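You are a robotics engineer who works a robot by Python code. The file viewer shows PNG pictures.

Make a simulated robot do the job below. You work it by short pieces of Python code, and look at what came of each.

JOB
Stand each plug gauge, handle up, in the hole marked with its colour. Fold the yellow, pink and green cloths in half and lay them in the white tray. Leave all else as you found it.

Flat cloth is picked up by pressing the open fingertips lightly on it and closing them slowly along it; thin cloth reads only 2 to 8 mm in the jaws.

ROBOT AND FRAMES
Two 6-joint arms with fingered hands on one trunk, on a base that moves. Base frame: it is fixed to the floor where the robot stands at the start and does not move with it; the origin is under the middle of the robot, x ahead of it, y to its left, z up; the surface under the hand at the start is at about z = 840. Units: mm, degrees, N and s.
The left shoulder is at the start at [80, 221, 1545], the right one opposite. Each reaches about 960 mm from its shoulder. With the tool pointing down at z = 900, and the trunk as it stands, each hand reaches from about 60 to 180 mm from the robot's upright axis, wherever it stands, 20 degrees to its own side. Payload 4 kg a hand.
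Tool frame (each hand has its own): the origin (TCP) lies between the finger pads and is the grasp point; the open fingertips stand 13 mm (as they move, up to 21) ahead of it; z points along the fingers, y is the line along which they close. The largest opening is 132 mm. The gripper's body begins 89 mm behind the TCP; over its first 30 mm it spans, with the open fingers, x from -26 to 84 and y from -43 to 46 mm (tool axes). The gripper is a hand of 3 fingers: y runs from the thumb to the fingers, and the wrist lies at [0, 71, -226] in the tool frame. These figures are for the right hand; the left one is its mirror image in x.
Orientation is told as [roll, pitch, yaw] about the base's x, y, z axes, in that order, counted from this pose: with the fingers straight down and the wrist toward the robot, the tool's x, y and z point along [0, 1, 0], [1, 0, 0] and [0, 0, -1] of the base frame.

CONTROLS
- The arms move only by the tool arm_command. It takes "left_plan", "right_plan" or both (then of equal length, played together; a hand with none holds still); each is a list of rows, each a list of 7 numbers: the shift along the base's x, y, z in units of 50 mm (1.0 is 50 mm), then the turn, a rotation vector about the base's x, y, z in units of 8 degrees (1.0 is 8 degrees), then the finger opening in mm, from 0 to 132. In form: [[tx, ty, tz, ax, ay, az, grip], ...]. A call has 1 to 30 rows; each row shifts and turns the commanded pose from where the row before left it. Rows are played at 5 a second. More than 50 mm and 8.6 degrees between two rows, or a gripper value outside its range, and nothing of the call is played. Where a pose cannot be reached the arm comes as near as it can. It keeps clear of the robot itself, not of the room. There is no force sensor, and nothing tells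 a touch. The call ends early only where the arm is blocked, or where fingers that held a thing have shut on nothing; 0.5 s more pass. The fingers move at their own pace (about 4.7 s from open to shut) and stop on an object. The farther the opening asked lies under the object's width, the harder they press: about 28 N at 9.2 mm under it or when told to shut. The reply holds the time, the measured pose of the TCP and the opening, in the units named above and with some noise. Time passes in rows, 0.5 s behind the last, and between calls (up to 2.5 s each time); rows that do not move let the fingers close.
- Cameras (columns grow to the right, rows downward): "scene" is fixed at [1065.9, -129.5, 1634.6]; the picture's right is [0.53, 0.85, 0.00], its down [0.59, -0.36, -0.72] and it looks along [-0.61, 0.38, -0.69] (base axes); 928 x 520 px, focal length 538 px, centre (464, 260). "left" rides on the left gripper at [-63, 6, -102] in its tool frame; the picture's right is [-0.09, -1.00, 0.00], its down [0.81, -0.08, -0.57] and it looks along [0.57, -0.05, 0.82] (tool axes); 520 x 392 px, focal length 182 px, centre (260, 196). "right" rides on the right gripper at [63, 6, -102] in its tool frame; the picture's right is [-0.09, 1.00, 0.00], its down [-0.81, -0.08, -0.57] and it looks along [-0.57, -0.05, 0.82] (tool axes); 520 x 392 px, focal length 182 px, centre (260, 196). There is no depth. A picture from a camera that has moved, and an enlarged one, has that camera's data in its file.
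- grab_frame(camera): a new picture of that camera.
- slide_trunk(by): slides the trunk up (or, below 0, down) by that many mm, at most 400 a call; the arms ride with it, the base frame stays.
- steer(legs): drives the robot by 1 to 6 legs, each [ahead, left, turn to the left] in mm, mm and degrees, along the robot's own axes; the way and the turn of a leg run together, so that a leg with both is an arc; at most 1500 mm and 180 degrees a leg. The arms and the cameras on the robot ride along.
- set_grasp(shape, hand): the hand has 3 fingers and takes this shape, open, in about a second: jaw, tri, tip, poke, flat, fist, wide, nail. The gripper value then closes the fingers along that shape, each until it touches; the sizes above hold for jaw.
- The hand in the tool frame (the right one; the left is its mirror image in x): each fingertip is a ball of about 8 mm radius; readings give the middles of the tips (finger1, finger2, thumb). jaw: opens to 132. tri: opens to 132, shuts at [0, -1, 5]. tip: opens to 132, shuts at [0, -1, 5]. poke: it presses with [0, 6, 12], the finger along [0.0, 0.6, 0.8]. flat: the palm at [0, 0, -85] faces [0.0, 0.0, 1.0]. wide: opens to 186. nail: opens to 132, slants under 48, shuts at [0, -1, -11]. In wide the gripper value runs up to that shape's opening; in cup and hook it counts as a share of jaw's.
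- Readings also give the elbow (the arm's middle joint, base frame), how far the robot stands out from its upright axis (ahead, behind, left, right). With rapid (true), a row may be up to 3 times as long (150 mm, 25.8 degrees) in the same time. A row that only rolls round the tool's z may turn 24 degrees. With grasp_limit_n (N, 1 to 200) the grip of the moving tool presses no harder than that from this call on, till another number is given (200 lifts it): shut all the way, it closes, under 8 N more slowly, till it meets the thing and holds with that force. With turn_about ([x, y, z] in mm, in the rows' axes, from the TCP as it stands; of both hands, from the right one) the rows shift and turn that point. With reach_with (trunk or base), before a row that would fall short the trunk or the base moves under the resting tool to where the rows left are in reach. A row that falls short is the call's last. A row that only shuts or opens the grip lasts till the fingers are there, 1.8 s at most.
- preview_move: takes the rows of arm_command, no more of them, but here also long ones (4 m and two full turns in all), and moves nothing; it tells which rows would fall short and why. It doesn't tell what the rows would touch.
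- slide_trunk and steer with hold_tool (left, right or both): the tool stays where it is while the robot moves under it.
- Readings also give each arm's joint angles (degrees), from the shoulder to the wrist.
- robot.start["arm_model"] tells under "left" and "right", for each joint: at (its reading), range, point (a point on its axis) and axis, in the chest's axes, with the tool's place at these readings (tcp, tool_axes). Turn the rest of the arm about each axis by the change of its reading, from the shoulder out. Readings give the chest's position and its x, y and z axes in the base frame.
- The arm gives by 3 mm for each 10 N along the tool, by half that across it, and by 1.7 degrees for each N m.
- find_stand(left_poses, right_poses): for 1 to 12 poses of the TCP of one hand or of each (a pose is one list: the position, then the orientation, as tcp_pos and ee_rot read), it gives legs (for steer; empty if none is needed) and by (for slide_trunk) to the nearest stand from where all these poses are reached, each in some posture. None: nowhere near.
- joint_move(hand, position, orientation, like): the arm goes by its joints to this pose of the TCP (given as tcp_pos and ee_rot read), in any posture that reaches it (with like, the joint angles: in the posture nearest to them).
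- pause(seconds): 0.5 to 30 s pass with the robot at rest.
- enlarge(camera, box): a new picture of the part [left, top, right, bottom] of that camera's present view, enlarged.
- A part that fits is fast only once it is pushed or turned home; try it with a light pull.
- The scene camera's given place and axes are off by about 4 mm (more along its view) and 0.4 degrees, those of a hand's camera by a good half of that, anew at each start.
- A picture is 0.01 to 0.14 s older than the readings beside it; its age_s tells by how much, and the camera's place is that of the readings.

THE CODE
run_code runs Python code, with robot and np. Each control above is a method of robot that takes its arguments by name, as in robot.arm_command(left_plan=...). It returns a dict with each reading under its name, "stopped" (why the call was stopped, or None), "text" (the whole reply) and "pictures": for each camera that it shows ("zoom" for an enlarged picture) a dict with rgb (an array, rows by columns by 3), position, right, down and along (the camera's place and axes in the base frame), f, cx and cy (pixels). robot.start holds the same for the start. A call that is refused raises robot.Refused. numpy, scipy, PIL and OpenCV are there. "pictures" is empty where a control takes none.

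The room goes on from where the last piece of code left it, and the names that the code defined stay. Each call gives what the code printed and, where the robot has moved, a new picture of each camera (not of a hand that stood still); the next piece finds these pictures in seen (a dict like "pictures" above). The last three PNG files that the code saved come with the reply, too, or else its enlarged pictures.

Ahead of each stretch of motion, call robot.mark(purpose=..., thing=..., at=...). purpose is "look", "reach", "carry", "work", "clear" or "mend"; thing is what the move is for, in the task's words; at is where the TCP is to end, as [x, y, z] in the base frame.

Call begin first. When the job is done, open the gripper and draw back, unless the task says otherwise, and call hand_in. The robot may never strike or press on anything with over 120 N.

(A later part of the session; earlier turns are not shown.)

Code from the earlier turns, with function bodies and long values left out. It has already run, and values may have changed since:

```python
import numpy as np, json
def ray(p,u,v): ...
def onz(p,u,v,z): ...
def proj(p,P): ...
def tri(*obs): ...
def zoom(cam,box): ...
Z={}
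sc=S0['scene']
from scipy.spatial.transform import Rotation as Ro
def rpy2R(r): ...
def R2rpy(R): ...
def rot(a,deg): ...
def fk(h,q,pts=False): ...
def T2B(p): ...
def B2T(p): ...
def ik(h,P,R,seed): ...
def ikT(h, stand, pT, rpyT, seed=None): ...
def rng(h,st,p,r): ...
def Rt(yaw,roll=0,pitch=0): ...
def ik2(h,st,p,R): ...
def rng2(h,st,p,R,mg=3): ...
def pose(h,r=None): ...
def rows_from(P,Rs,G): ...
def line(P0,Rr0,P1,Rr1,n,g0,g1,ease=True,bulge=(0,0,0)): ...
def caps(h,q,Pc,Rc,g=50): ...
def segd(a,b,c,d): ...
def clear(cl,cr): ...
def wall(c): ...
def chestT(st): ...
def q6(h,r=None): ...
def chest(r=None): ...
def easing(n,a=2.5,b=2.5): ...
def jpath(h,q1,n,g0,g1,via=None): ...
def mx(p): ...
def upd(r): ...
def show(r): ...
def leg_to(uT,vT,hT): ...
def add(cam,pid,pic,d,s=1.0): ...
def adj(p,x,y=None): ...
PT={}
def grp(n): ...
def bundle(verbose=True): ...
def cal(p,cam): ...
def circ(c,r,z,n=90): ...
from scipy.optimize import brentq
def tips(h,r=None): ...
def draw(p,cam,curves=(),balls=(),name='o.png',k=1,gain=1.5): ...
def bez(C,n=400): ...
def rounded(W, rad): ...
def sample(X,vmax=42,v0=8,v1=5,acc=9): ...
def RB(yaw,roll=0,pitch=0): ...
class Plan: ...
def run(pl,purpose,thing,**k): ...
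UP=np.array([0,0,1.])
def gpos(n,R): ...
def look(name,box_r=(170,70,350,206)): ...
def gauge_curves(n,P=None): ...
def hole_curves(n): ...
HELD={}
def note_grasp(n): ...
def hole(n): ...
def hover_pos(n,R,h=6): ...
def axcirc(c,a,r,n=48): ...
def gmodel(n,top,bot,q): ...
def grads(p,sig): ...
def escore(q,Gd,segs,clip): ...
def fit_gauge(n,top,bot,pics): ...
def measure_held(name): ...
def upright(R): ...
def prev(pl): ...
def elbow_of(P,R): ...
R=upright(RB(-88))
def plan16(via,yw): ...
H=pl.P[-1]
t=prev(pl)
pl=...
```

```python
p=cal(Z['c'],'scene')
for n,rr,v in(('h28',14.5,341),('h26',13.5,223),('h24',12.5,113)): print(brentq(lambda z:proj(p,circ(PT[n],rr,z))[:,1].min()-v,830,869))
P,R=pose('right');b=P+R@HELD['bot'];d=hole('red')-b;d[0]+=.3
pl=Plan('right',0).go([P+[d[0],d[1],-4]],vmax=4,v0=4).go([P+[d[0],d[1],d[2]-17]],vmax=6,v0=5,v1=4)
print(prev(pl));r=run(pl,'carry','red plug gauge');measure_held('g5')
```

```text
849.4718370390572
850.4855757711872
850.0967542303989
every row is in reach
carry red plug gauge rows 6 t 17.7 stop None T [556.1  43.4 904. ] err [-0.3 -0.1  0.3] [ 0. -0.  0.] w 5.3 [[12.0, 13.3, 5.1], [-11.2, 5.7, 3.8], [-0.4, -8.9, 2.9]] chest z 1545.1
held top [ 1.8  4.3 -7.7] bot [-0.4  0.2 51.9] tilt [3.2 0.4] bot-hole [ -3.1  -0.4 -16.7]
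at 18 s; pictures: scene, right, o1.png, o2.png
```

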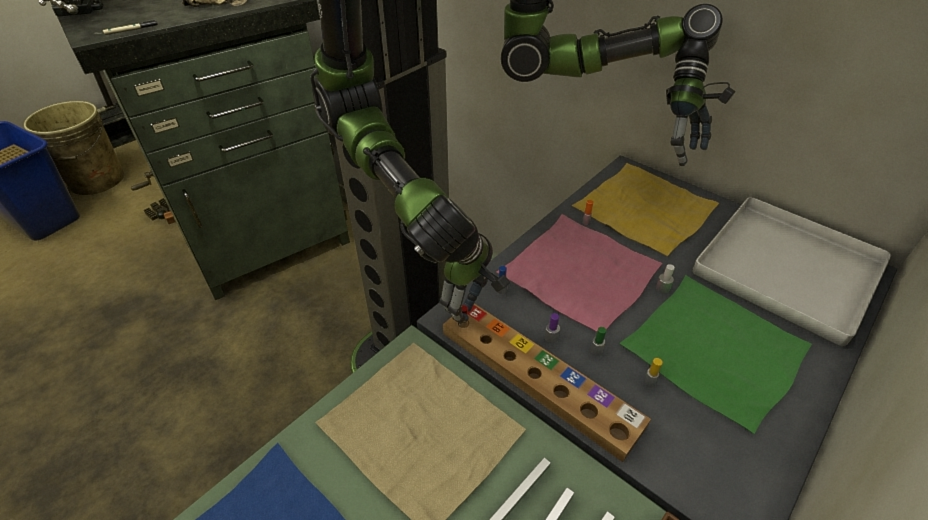

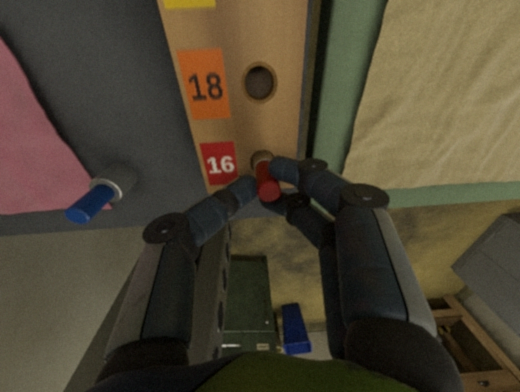

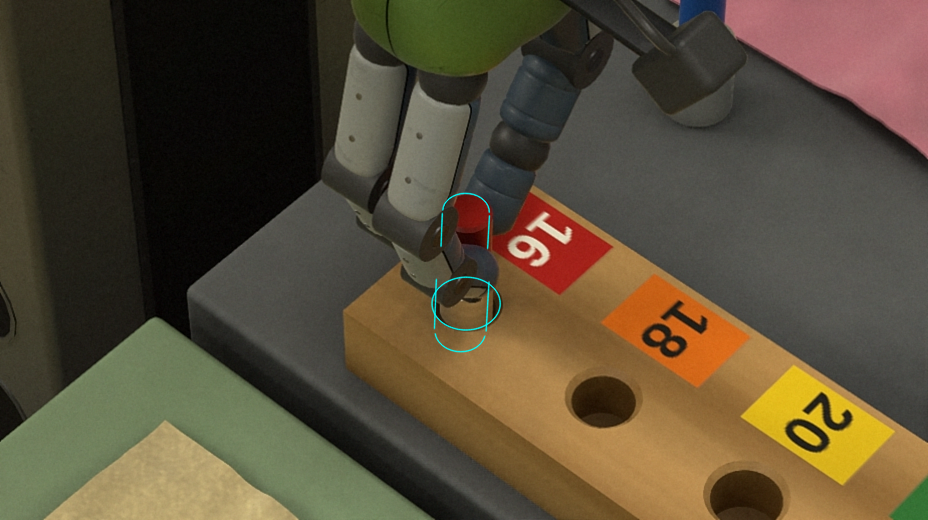

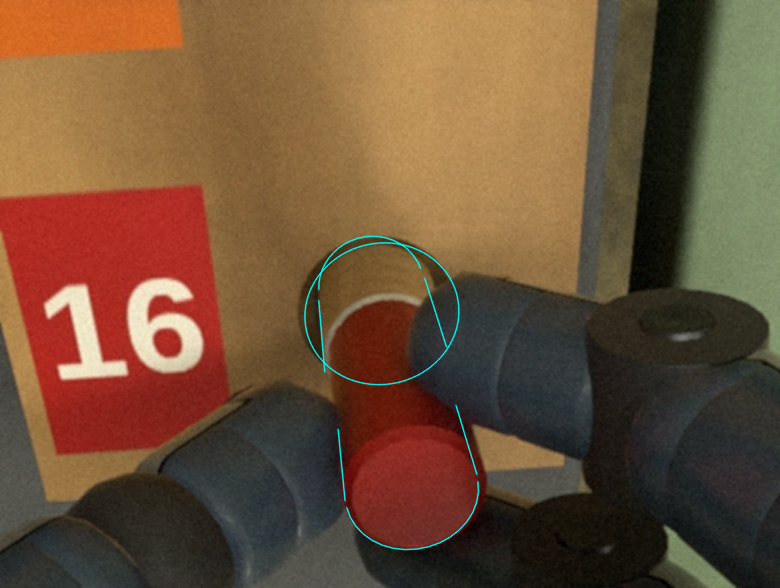

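```python
k15=lambda d:{n:(u/1.5,v/1.5) for n,(u,v) in d.items()}
add('right','g1',Z['g1r'],k15(dict(A16=(383,114),D16=(518,16),K1=(394,169),p4=(88,499),red=(422,452))),1.)
add('right','g2',Z['g2r'],k15(dict(A16=(362,133),D16=(522,14),K1=(376,196))),1.)
add('right','g3',Z['g3r'],k15(dict(A16=(284,128),D16=(420,33),K1=(298,180))),1.)
add('right','g4',Z['g4r'],k15(dict(A16=(81,384),B16=(28,150),C16=(211,138),D16=(241,374),K1=(72,429))),1.)
bundle()
def gpos(n,R): return np.array([*PT[n][:2],PT[n][2]-7.8])-R[:,:2]@[1.2,4.0]
def leave_and_reach(nxt,yaw,zc=952,seat=2.5,mid=None):
    n=HELD['n'];P,R=pose('right')
    pl=Plan('right',0)
    if seat: pl.go([P-UP*seat],vmax=4)
    pl.grip(26);P=pl.P[-1];Rn=RB(yaw);Gp=gpos(nxt,Rn)
    pl.go([np.r_[P[:2],zc],*(mid or []),np.r_[Gp[:2],zc],Gp+UP*24],R=Rn,g=30,rad=[(20,45)]+[60]*len(mid or [])+[(45,20)],rs=(.12,.9),v0=10)
    return pl
pl=leave_and_reach('blue',-100);print(pl.check(),prev(pl));print(np.array([B2T(p) for p in pl.P]))
```

```text
K1 [531.9  89.8 869. ] [0.6 0.6 1.7]
K2 [531.6  12.7 869. ] [0.6 0.6 1.7]
K3 [909.2  87.5 869. ] [1.  1.  1.7]
K4 [908.9  11.5 869. ] [1.  1.  1.7]
blue [543.2 172.7 901.8] [0.6 0.6 1.7]
g1 [804.5 454.4 844. ] [0.9 1.  1.8]
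g4 [791.7 205.3 846.5] [0.8 0.9 1.8]
green [767.1 167.  901.8] [0.8 0.9 1.7]
h16 [557.8  39.6 868.9] [0.6 0.6 1.7]
h18 [612.   38.9 869. ] [0.7 0.7 1.7]
h20 [665.8  38.6 869. ] [0.7 0.7 1.7]
h22 [720.3  38.7 869. ] [0.8 0.7 1.7]
h24 [774.3  38.3 869. ] [0.8 0.8 1.7]
h26 [828.3  38.  869. ] [0.9 0.9 1.7]
h28 [882.1  38.  869. ] [1.  0.9 1.7]
orange [558.1 466.1 901.8] [0.8 1.  1.7]
p1 [501.3 451.4 846.2] [0.9 1.  1.8]
p2 [752.9 453.  845.3] [0.8 0.9 1.8]
p4 [505.3 202.3 844.9] [0.7 0.7 1.8]
purple [688.3 138.4 901.8] [0.7 0.7 1.7]
red [496.6 106.9 901.7] [0.7 0.6 1.7]
white [786.5 390.5 901.8] [0.8 0.9 1.7]
y1 [508.8 743.1 844.7] [1.2 1.5 2. ]
y2 [759.4 734.8 845.4] [1.6 2.2 2.1]
y3 [750.8 482.  845.8] [0.8 1.  1.8]
y4 [499.5 493.6 845.7] [0.9 1.1 1.8]
yellow [871.3 169.1 901.8] [0.9 1.  1.7]
{'scene': array([ 0.29, -0.88, -1.55,  0.09, -0.26,  0.06]), 'left': array([-0.73, -1.45, -1.78, -0.01,  0.06,  0.04]), 'right': array([-0.37, -1.72, -0.47,  0.04, -0.1 , -0.16])} {'l0': array([ 0.01, -0.01, -0.01, -0.  , -0.  , -0.  ]), 'l1': array([ 0.13,  0.11, -0.26,  0.  , -0.03, -0.03]), 'l2': array([ 0.05, -0.  ,  0.31, -0.05,  0.02,  0.02]), 'r0': array([-0.28,  0.13,  0.21,  0.02,  0.05, -0.02]), 'r2': array([ 0.06, -0.27, -0.25,  0.03, -0.01,  0.02]), 'g1': array([-0.01,  0.05,  0.09,  0.01,  0.  ,  0.04]), 'g2': array([-0.06,  0.16,  0.02,  0.02,  0.01,  0.  ]), 'g3': array([ 0.03, -0.06, -0.07, -0.01, -0.01, -0.01]), 'g4': array([ 0.06, -0.13, -0.09, -0.01, -0.01, -0.  ])} [901.76 869.02 845.4 ]
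rms 0.6738651687102948 [('r2', 'red', array([-0.3, -2.6])), ('l1', 'A16', array([2.5, 0.6])), ('l1', 'K2', array([ 0.5, -2.4])), ('r0', 'K2', array([-2.5,  1. ]))]
{'n': 11, 'err': np.float64(0.0), 'margin': array([ 89.3,  38.8,  26.4, 125.6,  10.9,  62.6]), 'step': array([38.7,  3.2]), 'dq': array([9.3, 2.2, 4. , 1.6, 8.6, 9.1])} every row is in reach
[[556.1  43.4 904. ]
 [556.1  43.4 901.5]
 [556.1  43.4 901.5]
 [556.1  43.4 910.9]
 [556.1  43.4 928.9]
 [554.7  57.7 948.2]
 [551.2  92.1 952. ]
 [547.3 130.5 952. ]
 [544.3 160.3 948.9]
 [542.7 176.4 935.9]
 [542.7 176.8 922.7]
 [542.7 176.8 918. ]]
at 18 s; pictures: scene
```

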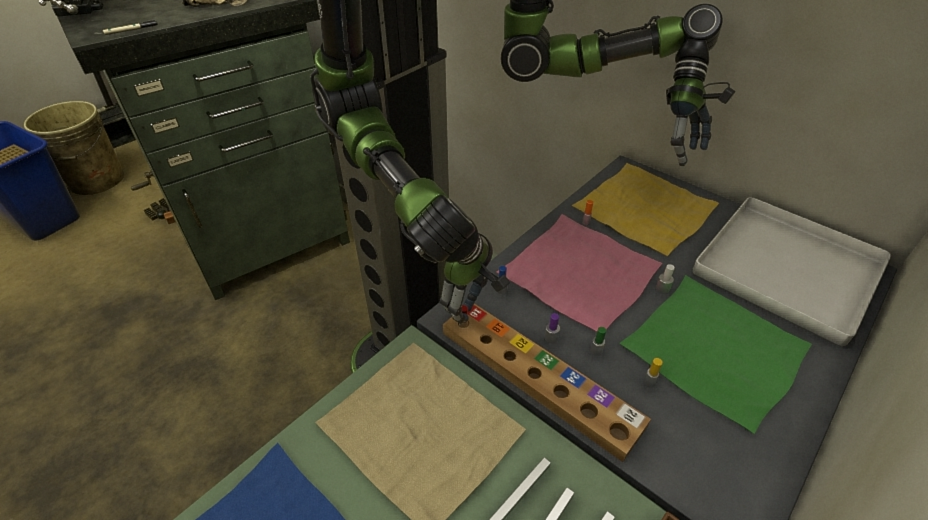

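```python
def safe_run(pl,*a,**k):
    t=prev(pl);assert t.startswith('every'),t
    return run(pl,*a,**k)
def release(seat=0):
    pl=Plan('right',0);P=pl.P[0]
    if seat: pl.go([P-UP*seat],vmax=4)
    pl.grip(28);return run(pl,'clear',HELD['n']+' plug gauge')
def reach_plan(nxt,yaw,zc=952,mid=None):
    pl=Plan('right',28);P=pl.P[0];Rn=RB(yaw);Gp=gpos(nxt,Rn)
    return pl.go([np.r_[P[:2],zc],*(mid or []),np.r_[Gp[:2],zc],Gp+UP*24],R=Rn,g=32,rad=[(20,45)]+[60]*len(mid or [])+[(45,20)],rs=(.12,.9),v0=10)
def view_gauge(n,name):
    zs,zr=look(name,(190,100,340,213))
    draw(zs,'scene',gauge_curves(n),tips('right'),'o1.png');draw(zr,'right',gauge_curves(n),tips('right'),'o2.png',k=1.5)
def seated(n,name='o3.png'):
    c=hole(n)+UP*(59.5-19);u=proj(cal(sc,'scene'),c-UP*20);zs=zoom('scene',[int(u[0]-77),int(u[1]-43),int(u[0]+77),int(u[1]+43)])
    draw(zs,'scene',gauge_curves(n,c)[:2]+hole_curves(n),(),name)
release(2.5)
r=safe_run(reach_plan('blue',-100),'reach','blue plug gauge');view_gauge('blue','b1');seated('red')
```

```text
clear red plug gauge rows 2 t 19.1 stop None T [556.2  43.1 901.5] err [ 0.2 -0.3  0. ] [ 0. -0.  0.] w 28.5 [[12.0, 22.8, 5.9], [-11.9, 21.7, 4.7], [0.0, -23.0, 4.2]] chest z 1545.1
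reach blue plug gauge rows 9 t 21.5 stop None T [543.3 177.3 918. ] err [0.4 0.6 0. ] [-0.1 -0.1  0.1] w 31.7 [[11.7, 24.2, 5.1], [-11.4, 23.9, 5.0], [0.1, -24.8, 3.3]] chest z 1545.1
at 22 s; pictures: scene, right, o1.png, o2.png, o3.png
```

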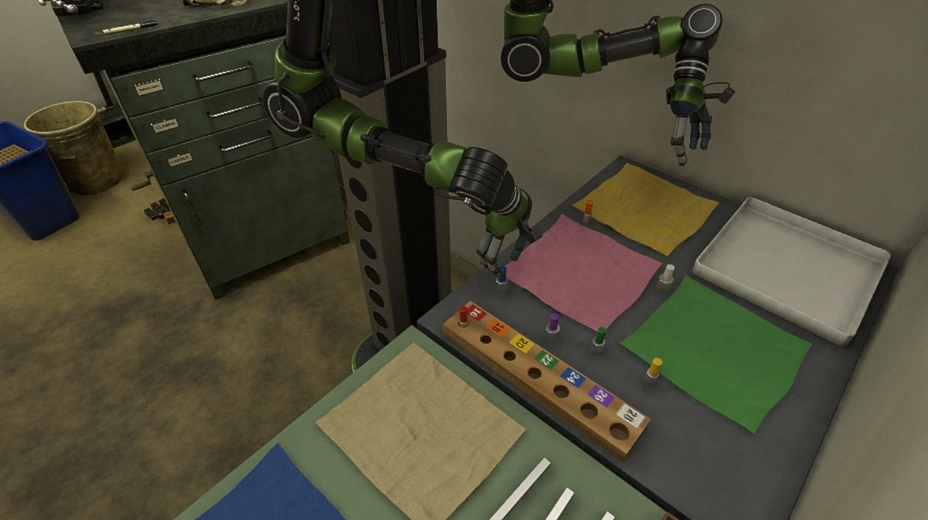

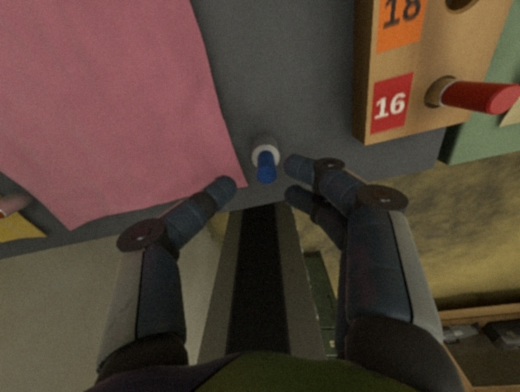

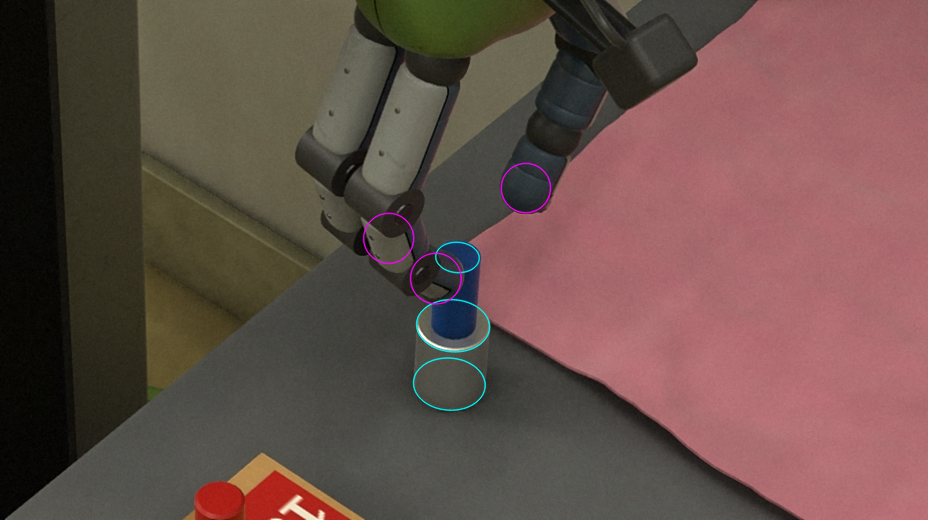

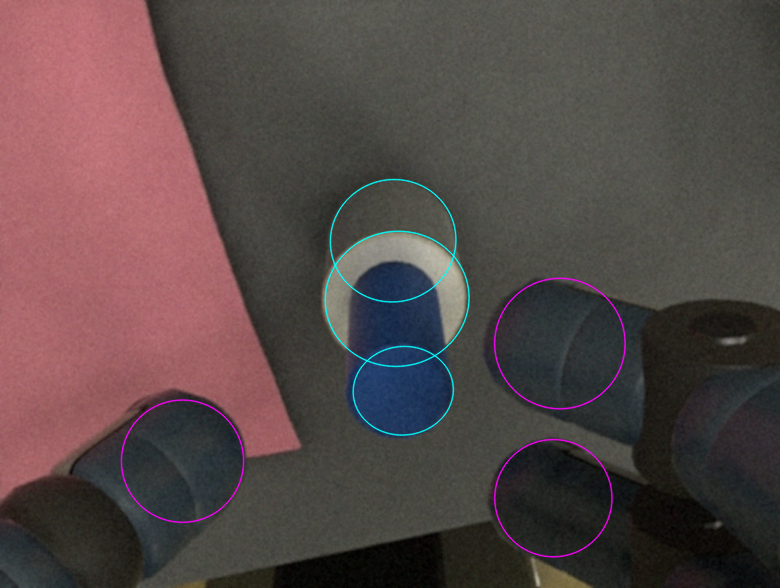

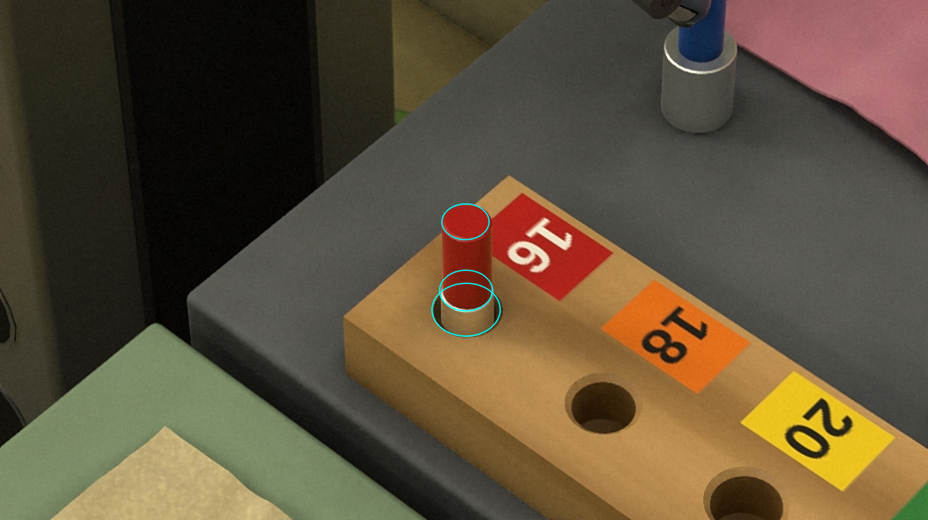

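```python
def pick(n,yaw,force=12):
    Rn=RB(yaw);pl=Plan('right',32).go([gpos(n,Rn)],R=Rn,vmax=14).grip(0)
    r=safe_run(pl,'reach',n+' plug gauge',grasp_limit_n=force);note_grasp(n)
    assert 3<r['right_gripper_width']<16
    return r
def carry_plan(n,yaw,zc=968,mid=None):
    R=RB(yaw)
    a=R@(HELD['top']-HELD['bot'])
    if np.linalg.norm(a[:2])>.3: R=upright(R)
    H=hover_pos(n,R);pl=Plan('right',0);P0=pl.P[0]
    return pl.go([np.r_[P0[:2],zc],*(mid or []),np.r_[H[:2],zc],H],R=R,rad=[(30,45)]+[60]*len(mid or [])+[(40,22)],rs=(.15,.85),vmax=40)
pick('blue',-100);measure_held('b2')
```

```text
reach blue plug gauge rows 4 t 24.5 stop None T [542.4 176.6 893.4] err [-0.2 -0.3 -0.6] [-0.1 -0.1  0.1] w 4.8 [[12.1, 7.1, 5.2], [-11.9, 10.2, 4.8], [0.7, -10.8, 2.7]] chest z 1545.1
held top [-2.2  2.  -8.4] bot [ 0.5 -1.2 51.1] tilt [-2.2 -3.3] bot-hole [-261.7   65.7  -26.7]
at 24 s; pictures: scene, right, o1.png, o2.png
```

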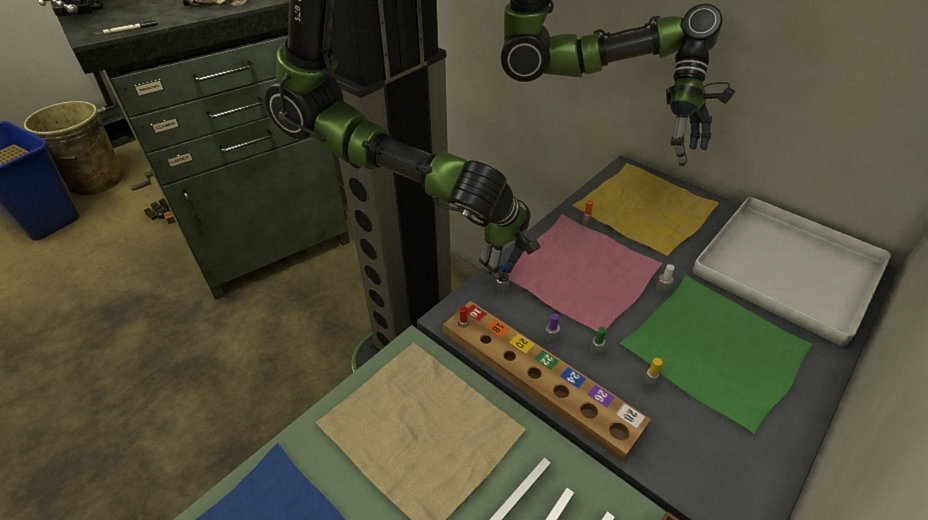

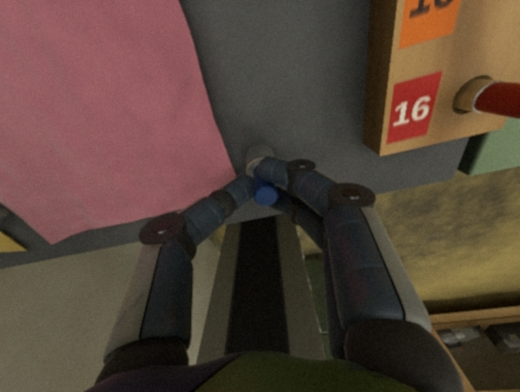

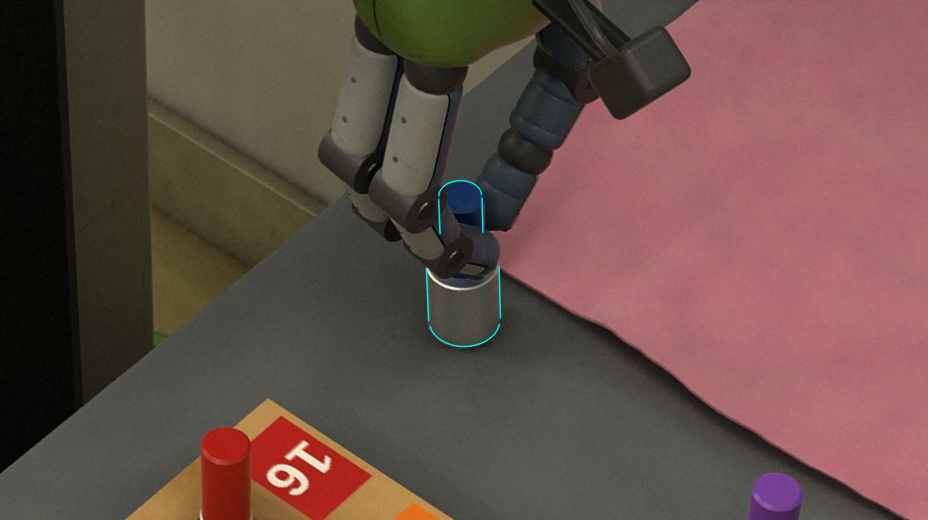

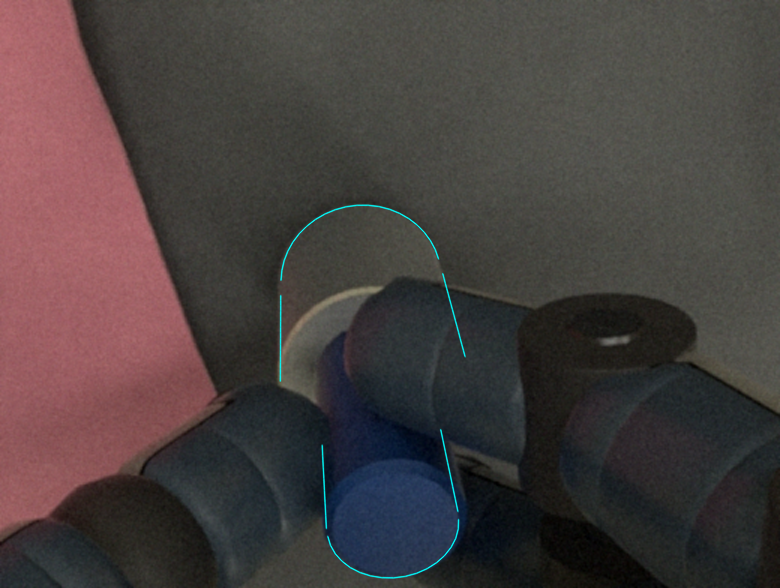

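```python
pl=carry_plan('blue',-108);print(pl.check());r=safe_run(pl,'carry','blue plug gauge');measure_held('b3')
```

```text
{'n': 14, 'err': np.float64(0.0), 'margin': array([ 93.3,  38.7,  25.4, 125.6,  20.6,  60.8]), 'step': array([36.3,  1.3]), 'dq': array([5.2, 5.2, 6. , 0.6, 5.5, 2.4])}
carry blue plug gauge rows 14 t 27.8 stop None T [776.1  39.4 926.1] err [-0.4  0.1  0. ] [-0.1  0.1 -0.2] w 4.4 [[12.1, 7.1, 5.2], [-11.9, 10.2, 4.8], [0.7, -10.8, 2.7]] chest z 1545.1
held top [-0.7  2.  -8.5] bot [ 0.3 -1.6 51.1] tilt [ 1.7 -0.3] bot-hole [-0.6  0.5  6. ]
at 28 s; pictures: scene, right, o1.png, o2.png
```

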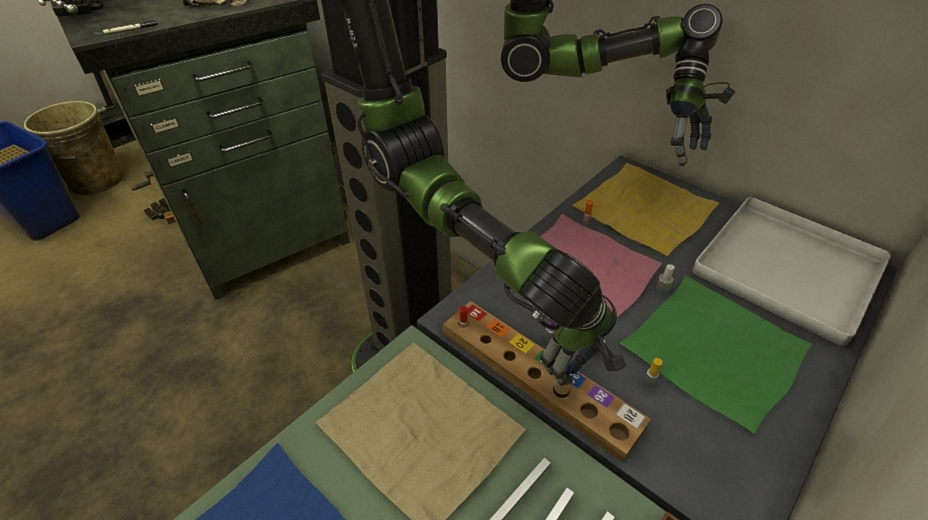

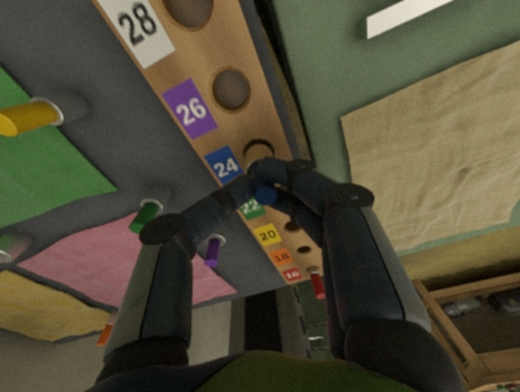

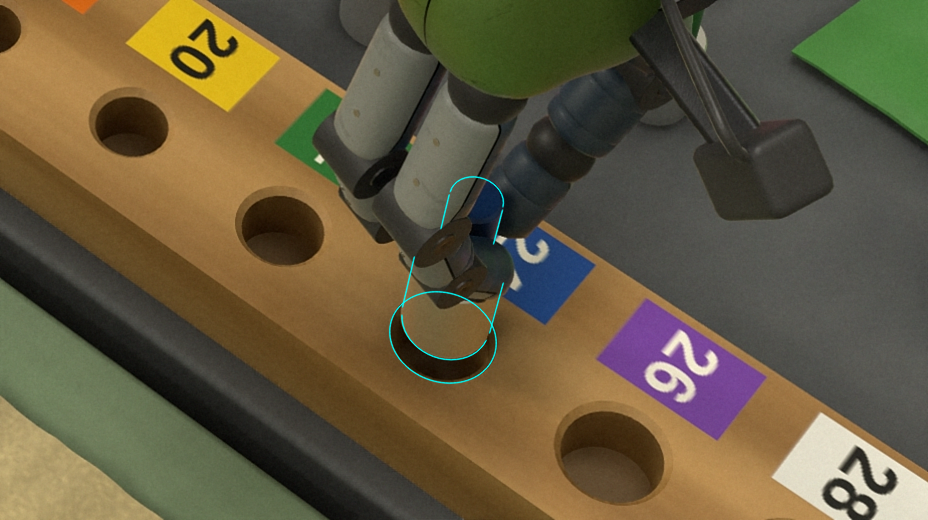

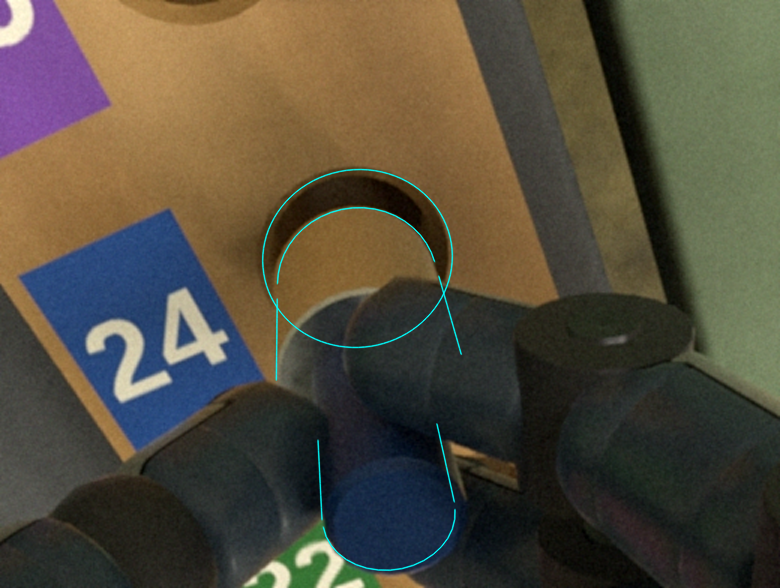

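```python
def insert(dxy=(0,0),depth=18.5,fix=0.):
    n=HELD['n'];P,R=pose('right');R1=R
    if fix: R1=Ro.from_rotvec(Ro.from_matrix(upright(R)@R.T).as_rotvec()*fix).as_matrix()@R
    H=hole(n)-R1@HELD['bot']+[*dxy,0]
    pl=Plan('right',0).go([H+UP*2],R=R1,vmax=5,v0=5).go([H-UP*depth],vmax=6,v0=5,v1=4)
    r=safe_run(pl,'carry',n+' plug gauge')
    P,R=pose('right');zs,zr=look('ins'+n,(200,110,330,208));top,bot=P+R@HELD['top'],P+R@HELD['bot']
    draw(zr,'right',gmodel(n,top,bot,cal(zr,'right'))[3:]+hole_curves(n),(),'o2.png',k=1.5)
insert(fix=.4)
```

```text
carry blue plug gauge rows 5 t 29.2 stop None T [775.9  39.  901.8] err [-0.1 -0.   0.2] [ 0.3 -0.   0. ] w 4.6 [[12.1, 7.1, 5.2], [-11.8, 8.8, 5.0], [0.7, -10.8, 2.7]] chest z 1545.1
at 29 s; pictures: scene, right, o2.png
```

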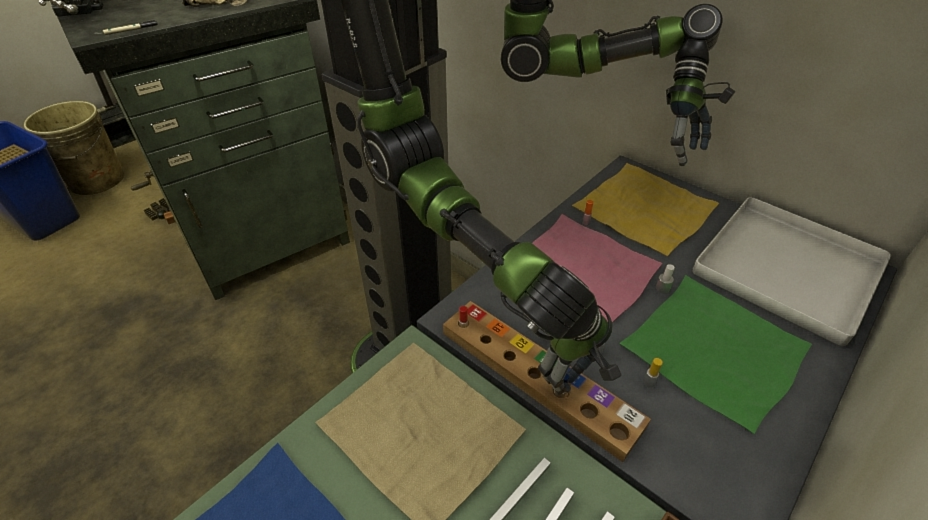

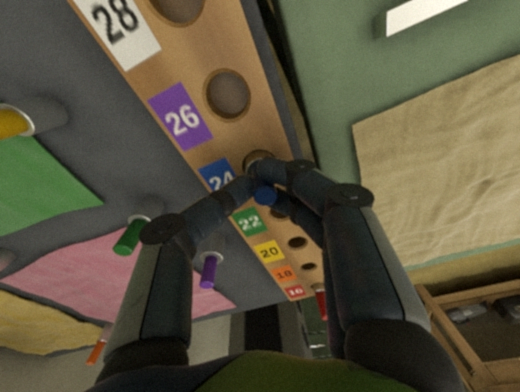

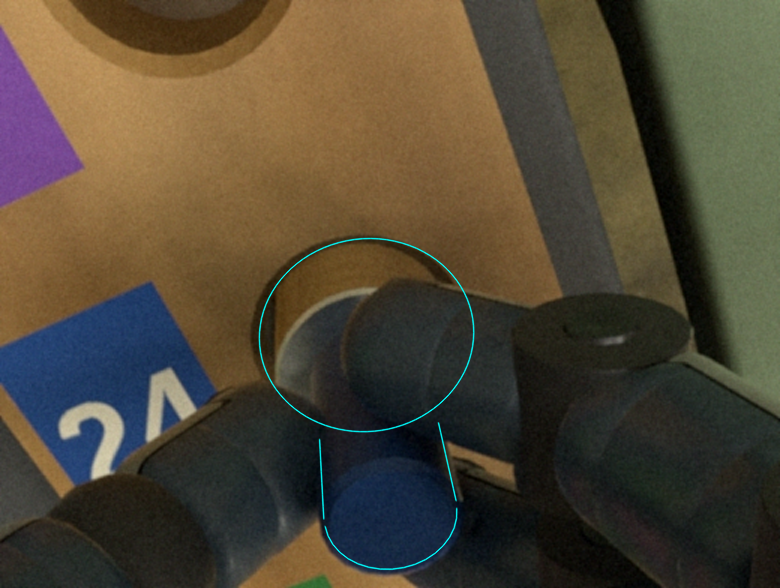

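```python
def RG(yaw): return RB(yaw)@rot([1,0,0],-3.1)
def gpos(n,R): return PT[n]-UP*12.8-R@[0.3,2.2,5]
def reach_plan(nxt,yaw,zc=952,mid=None):
    pl=Plan('right',28);P=pl.P[0];Rn=RG(yaw);Gp=gpos(nxt,Rn)
    return pl.go([np.r_[P[:2],zc],*(mid or []),np.r_[Gp[:2],zc],Gp+UP*24],R=Rn,g=32,rad=[(20,45)]+[60]*len(mid or [])+[(45,20)],rs=(.12,.9),v0=10)
def pick(n,yaw,force=12):
    Rn=RG(yaw);pl=Plan('right',32).go([gpos(n,Rn)],R=Rn,vmax=14).grip(0)
    r=safe_run(pl,'reach',n+' plug gauge',grasp_limit_n=force);note_grasp(n)
    assert 3<r['right_gripper_width']<16
    return r
release()
r=safe_run(reach_plan('green',-108),'reach','green plug gauge');view_gauge('green','gr1');seated('blue')
```

```text
clear blue plug gauge rows 1 t 30.3 stop None T [775.7  39.1 901.9] err [-0.2  0.   0.1] [ 0.  -0.  -0.1] w 28.3 [[12.0, 21.4, 4.4], [-12.1, 22.5, 5.3], [-0.6, -23.3, 5.1]] chest z 1545.1
reach green plug gauge rows 9 t 32.6 stop None T [768.3 169.5 918. ] err [0.7 0.3 0.2] [-0.2  0.1  0.2] w 31.3 [[11.8, 23.3, 4.9], [-11.2, 24.6, 6.0], [-0.6, -25.1, 3.8]] chest z 1545.1
at 33 s; pictures: scene, right, o1.png, o2.png, o3.png
```

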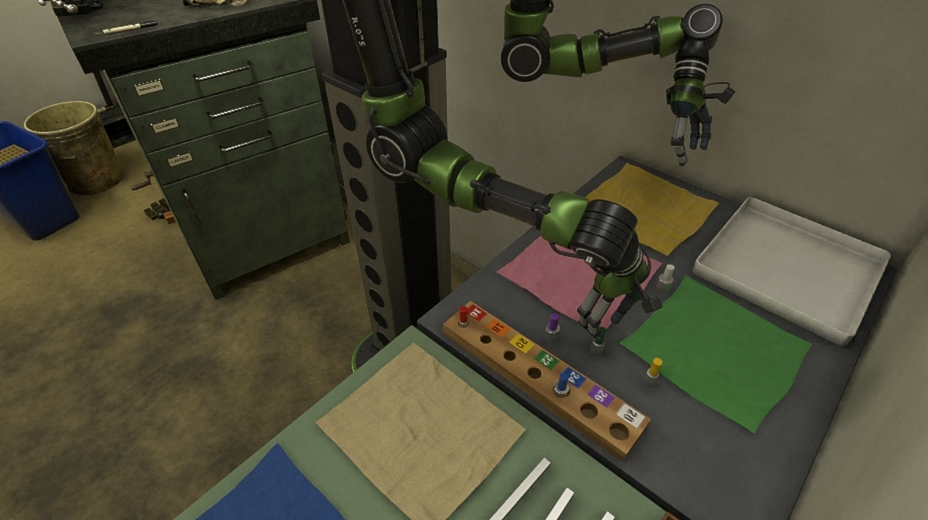

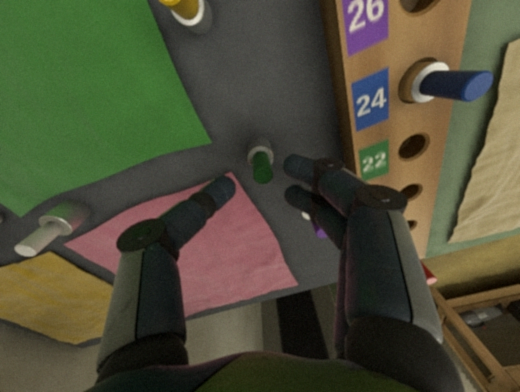

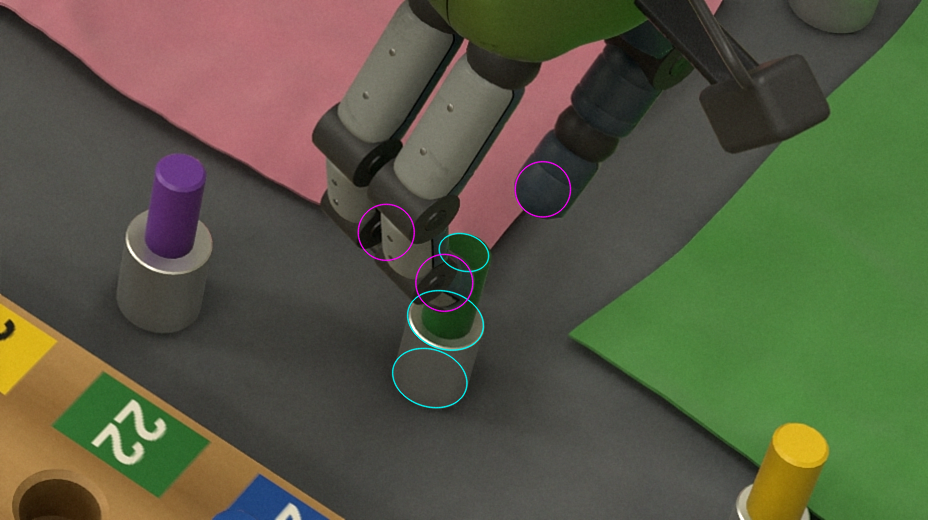

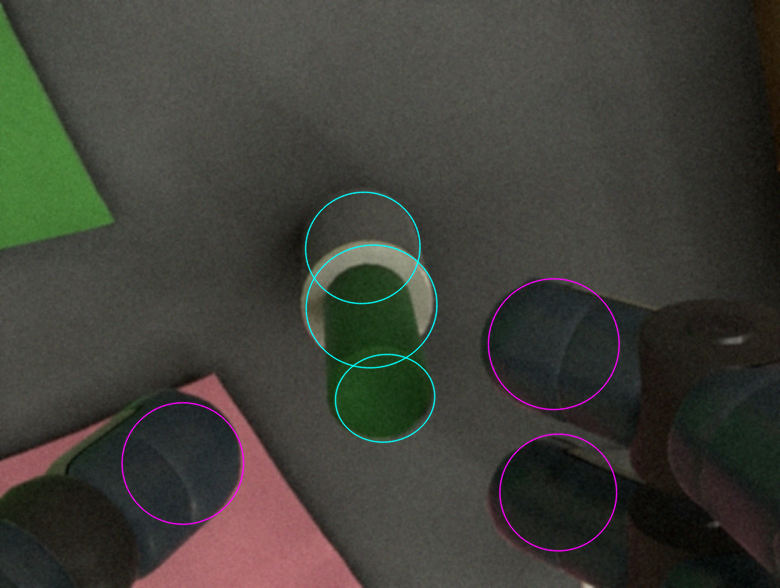

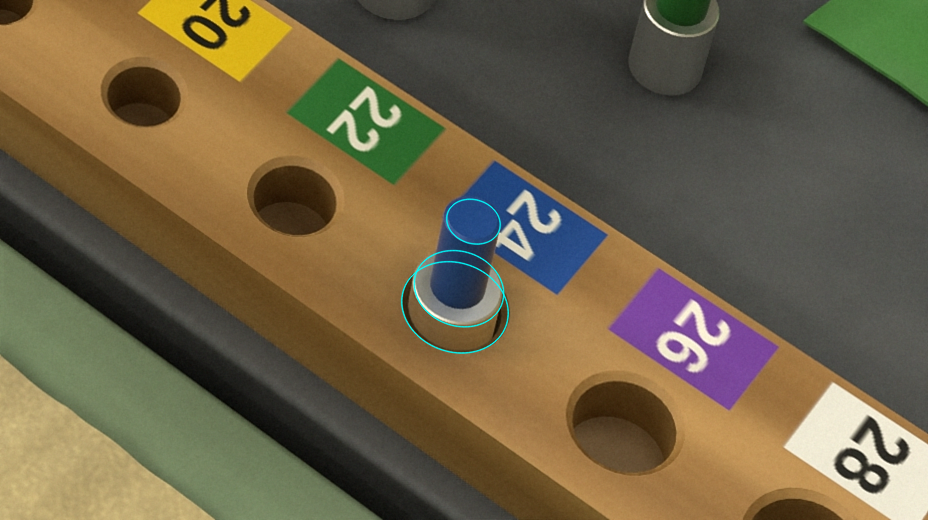

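```python
pick('green',-108);measure_held('gr2')
pl=carry_plan('green',-108,zc=950);r=safe_run(pl,'carry','green plug gauge');measure_held('gr3')
```

```text
reach green plug gauge rows 4 t 35.3 stop None T [767.2 169.1 893.6] err [-0.3 -0.4 -0.2] [ 0.2 -0.  -0.2] w 4.8 [[12.4, 10.3, 6.0], [-11.7, 7.4, 4.8], [-0.8, -11.9, 2.9]] chest z 1545.1
held top [ 1.1  1.9 -8.1] bot [ 0.6 -1.3 51.3] tilt [ 0.4 -0.1] bot-hole [  7.3 137.  -26.8]
carry green plug gauge rows 9 t 37.6 stop None T [719.8  40.4 926.1] err [ 0.   0.  -0.2] [-0.1  0.  -0.3] w 5.5 [[12.2, 10.0, 4.4], [-11.7, 7.4, 4.8], [-0.4, -9.8, 3.5]] chest z 1545.1
held top [ 0.   2.7 -8. ] bot [ 1.2 -3.3 51.2] tilt [-1.6 -2.7] bot-hole [0.6 2.  5.8]
at 38 s; pictures: scene, right, o1.png, o2.png
```

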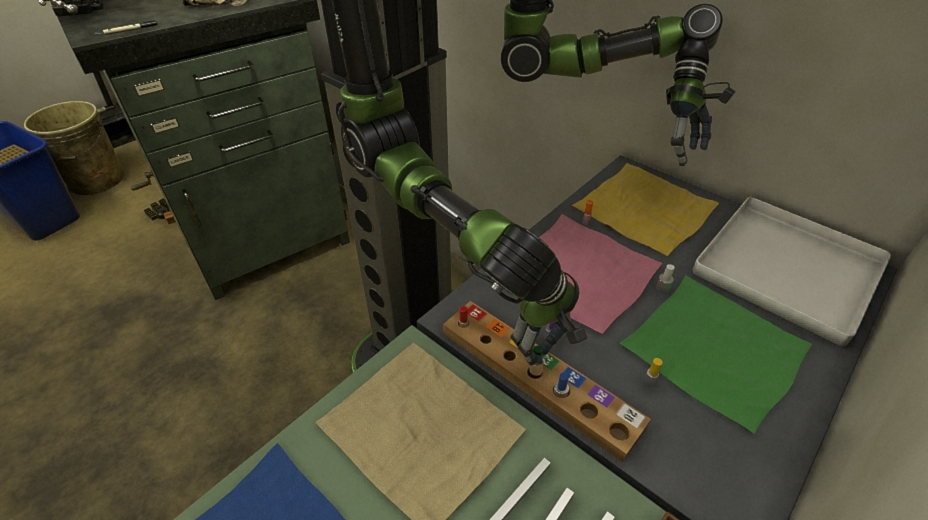

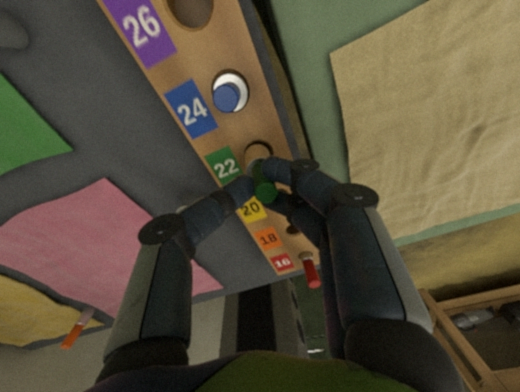

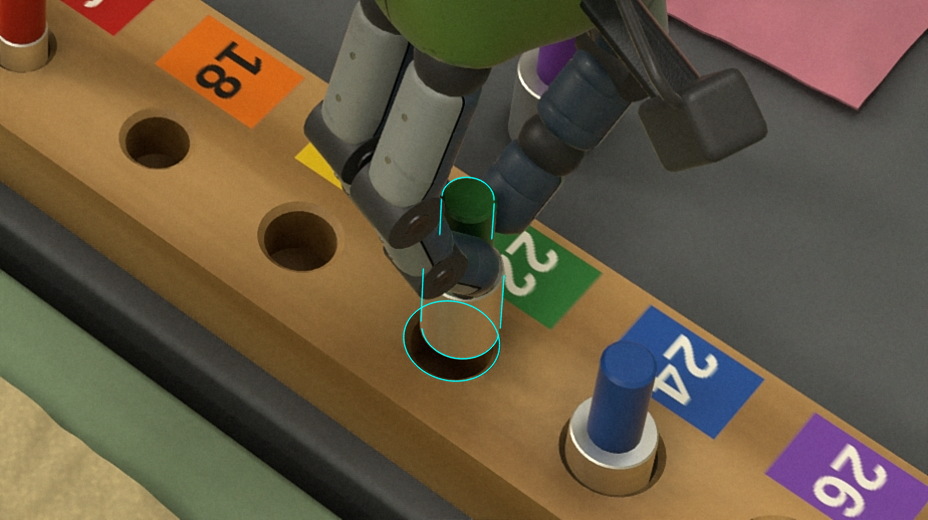

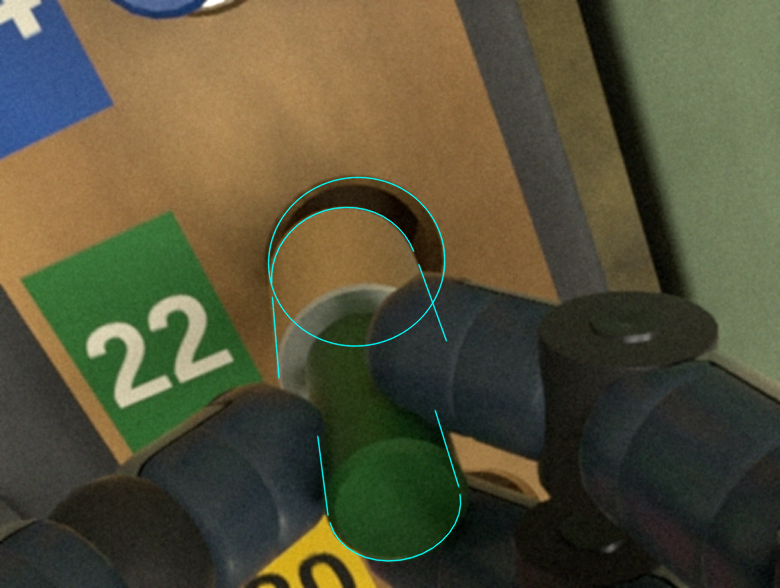

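```python
insert(fix=.9)
```

```text
carry green plug gauge rows 5 t 39.1 stop None T [720.5  40.2 902.1] err [ 0.1 -0.2  0.3] [0.1 0.  0.1] w 5.3 [[12.2, 10.0, 4.4], [-11.7, 7.4, 4.8], [-0.4, -9.8, 3.5]] chest z 1545.1
at 39 s; pictures: scene, right, o2.png
```

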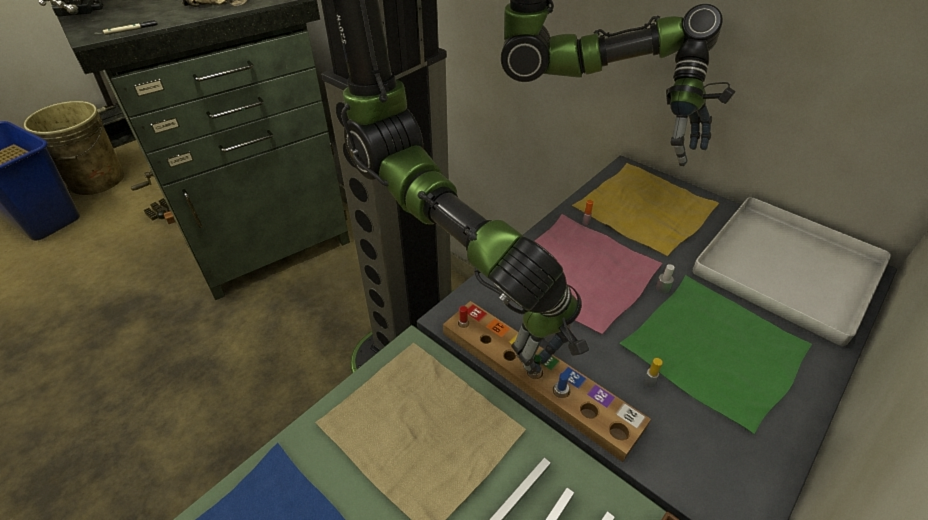

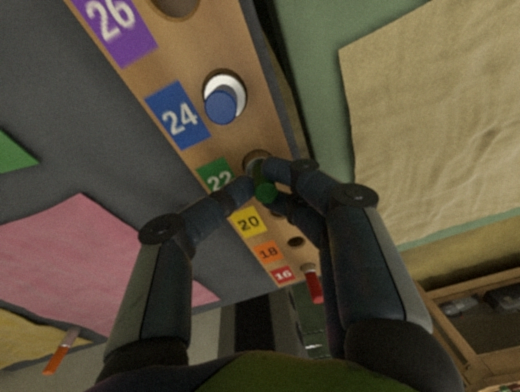

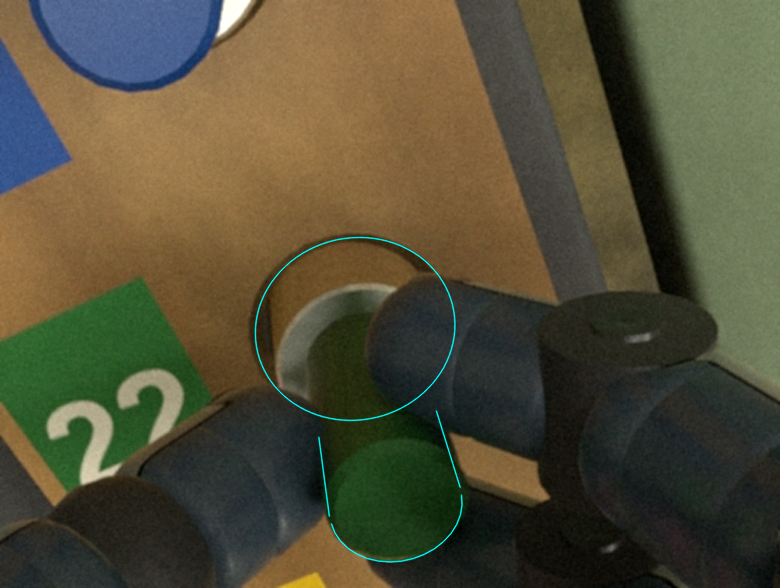

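```python
release()
r=safe_run(reach_plan('purple',-108),'reach','purple plug gauge');seated('green')
pick('purple',-108);measure_held('p2')
pl=carry_plan('purple',-112,zc=968);r=safe_run(pl,'carry','purple plug gauge');measure_held('p3')
```

```text
clear green plug gauge rows 1 t 40.5 stop None T [720.4  40.2 902.4] err [-0.1  0.   0.3] [0. 0. 0.] w 29.4 [[11.6, 22.2, 4.7], [-12.2, 21.4, 4.7], [-0.3, -23.3, 4.2]] chest z 1545.1
reach purple plug gauge rows 8 t 42.6 stop None T [688.6 141.4 917.4] err [-0.3  0.5 -0.4] [-0.1 -0.1  0.1] w 32.2 [[11.9, 23.6, 5.5], [-11.9, 22.8, 4.2], [-0.7, -23.6, 4.0]] chest z 1545.1
reach purple plug gauge rows 4 t 45.5 stop None T [688.9 140.4 893.4] err [ 0.2 -0.4 -0.4] [-0.1 -0.1  0.1] w 6.2 [[11.4, 8.9, 4.4], [-12.0, 9.7, 5.5], [0.2, -10.5, 2.6]] chest z 1545.1
held top [-1.4  2.6 -8.2] bot [-0.3 -2.4 51.1] tilt [-1.2 -1.7] bot-hole [-163.5   56.8  -26.8]
carry purple plug gauge rows 11 t 48.2 stop None T [830.7  39.  926.8] err [ 0.6 -0.   0.7] [0.2 0.  0.1] w 5.8 [[11.8, 8.1, 5.1], [-12.0, 9.7, 5.5], [0.2, -10.5, 2.6]] chest z 1545.1
held top [-1.2  2.7 -8.2] bot [-0.3 -2.4 51.1] tilt [ 0.2 -0.2] bot-hole [0.6 0.  6.7]
at 48 s; pictures: scene, right, o3.png, o1.png, o2.png
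```

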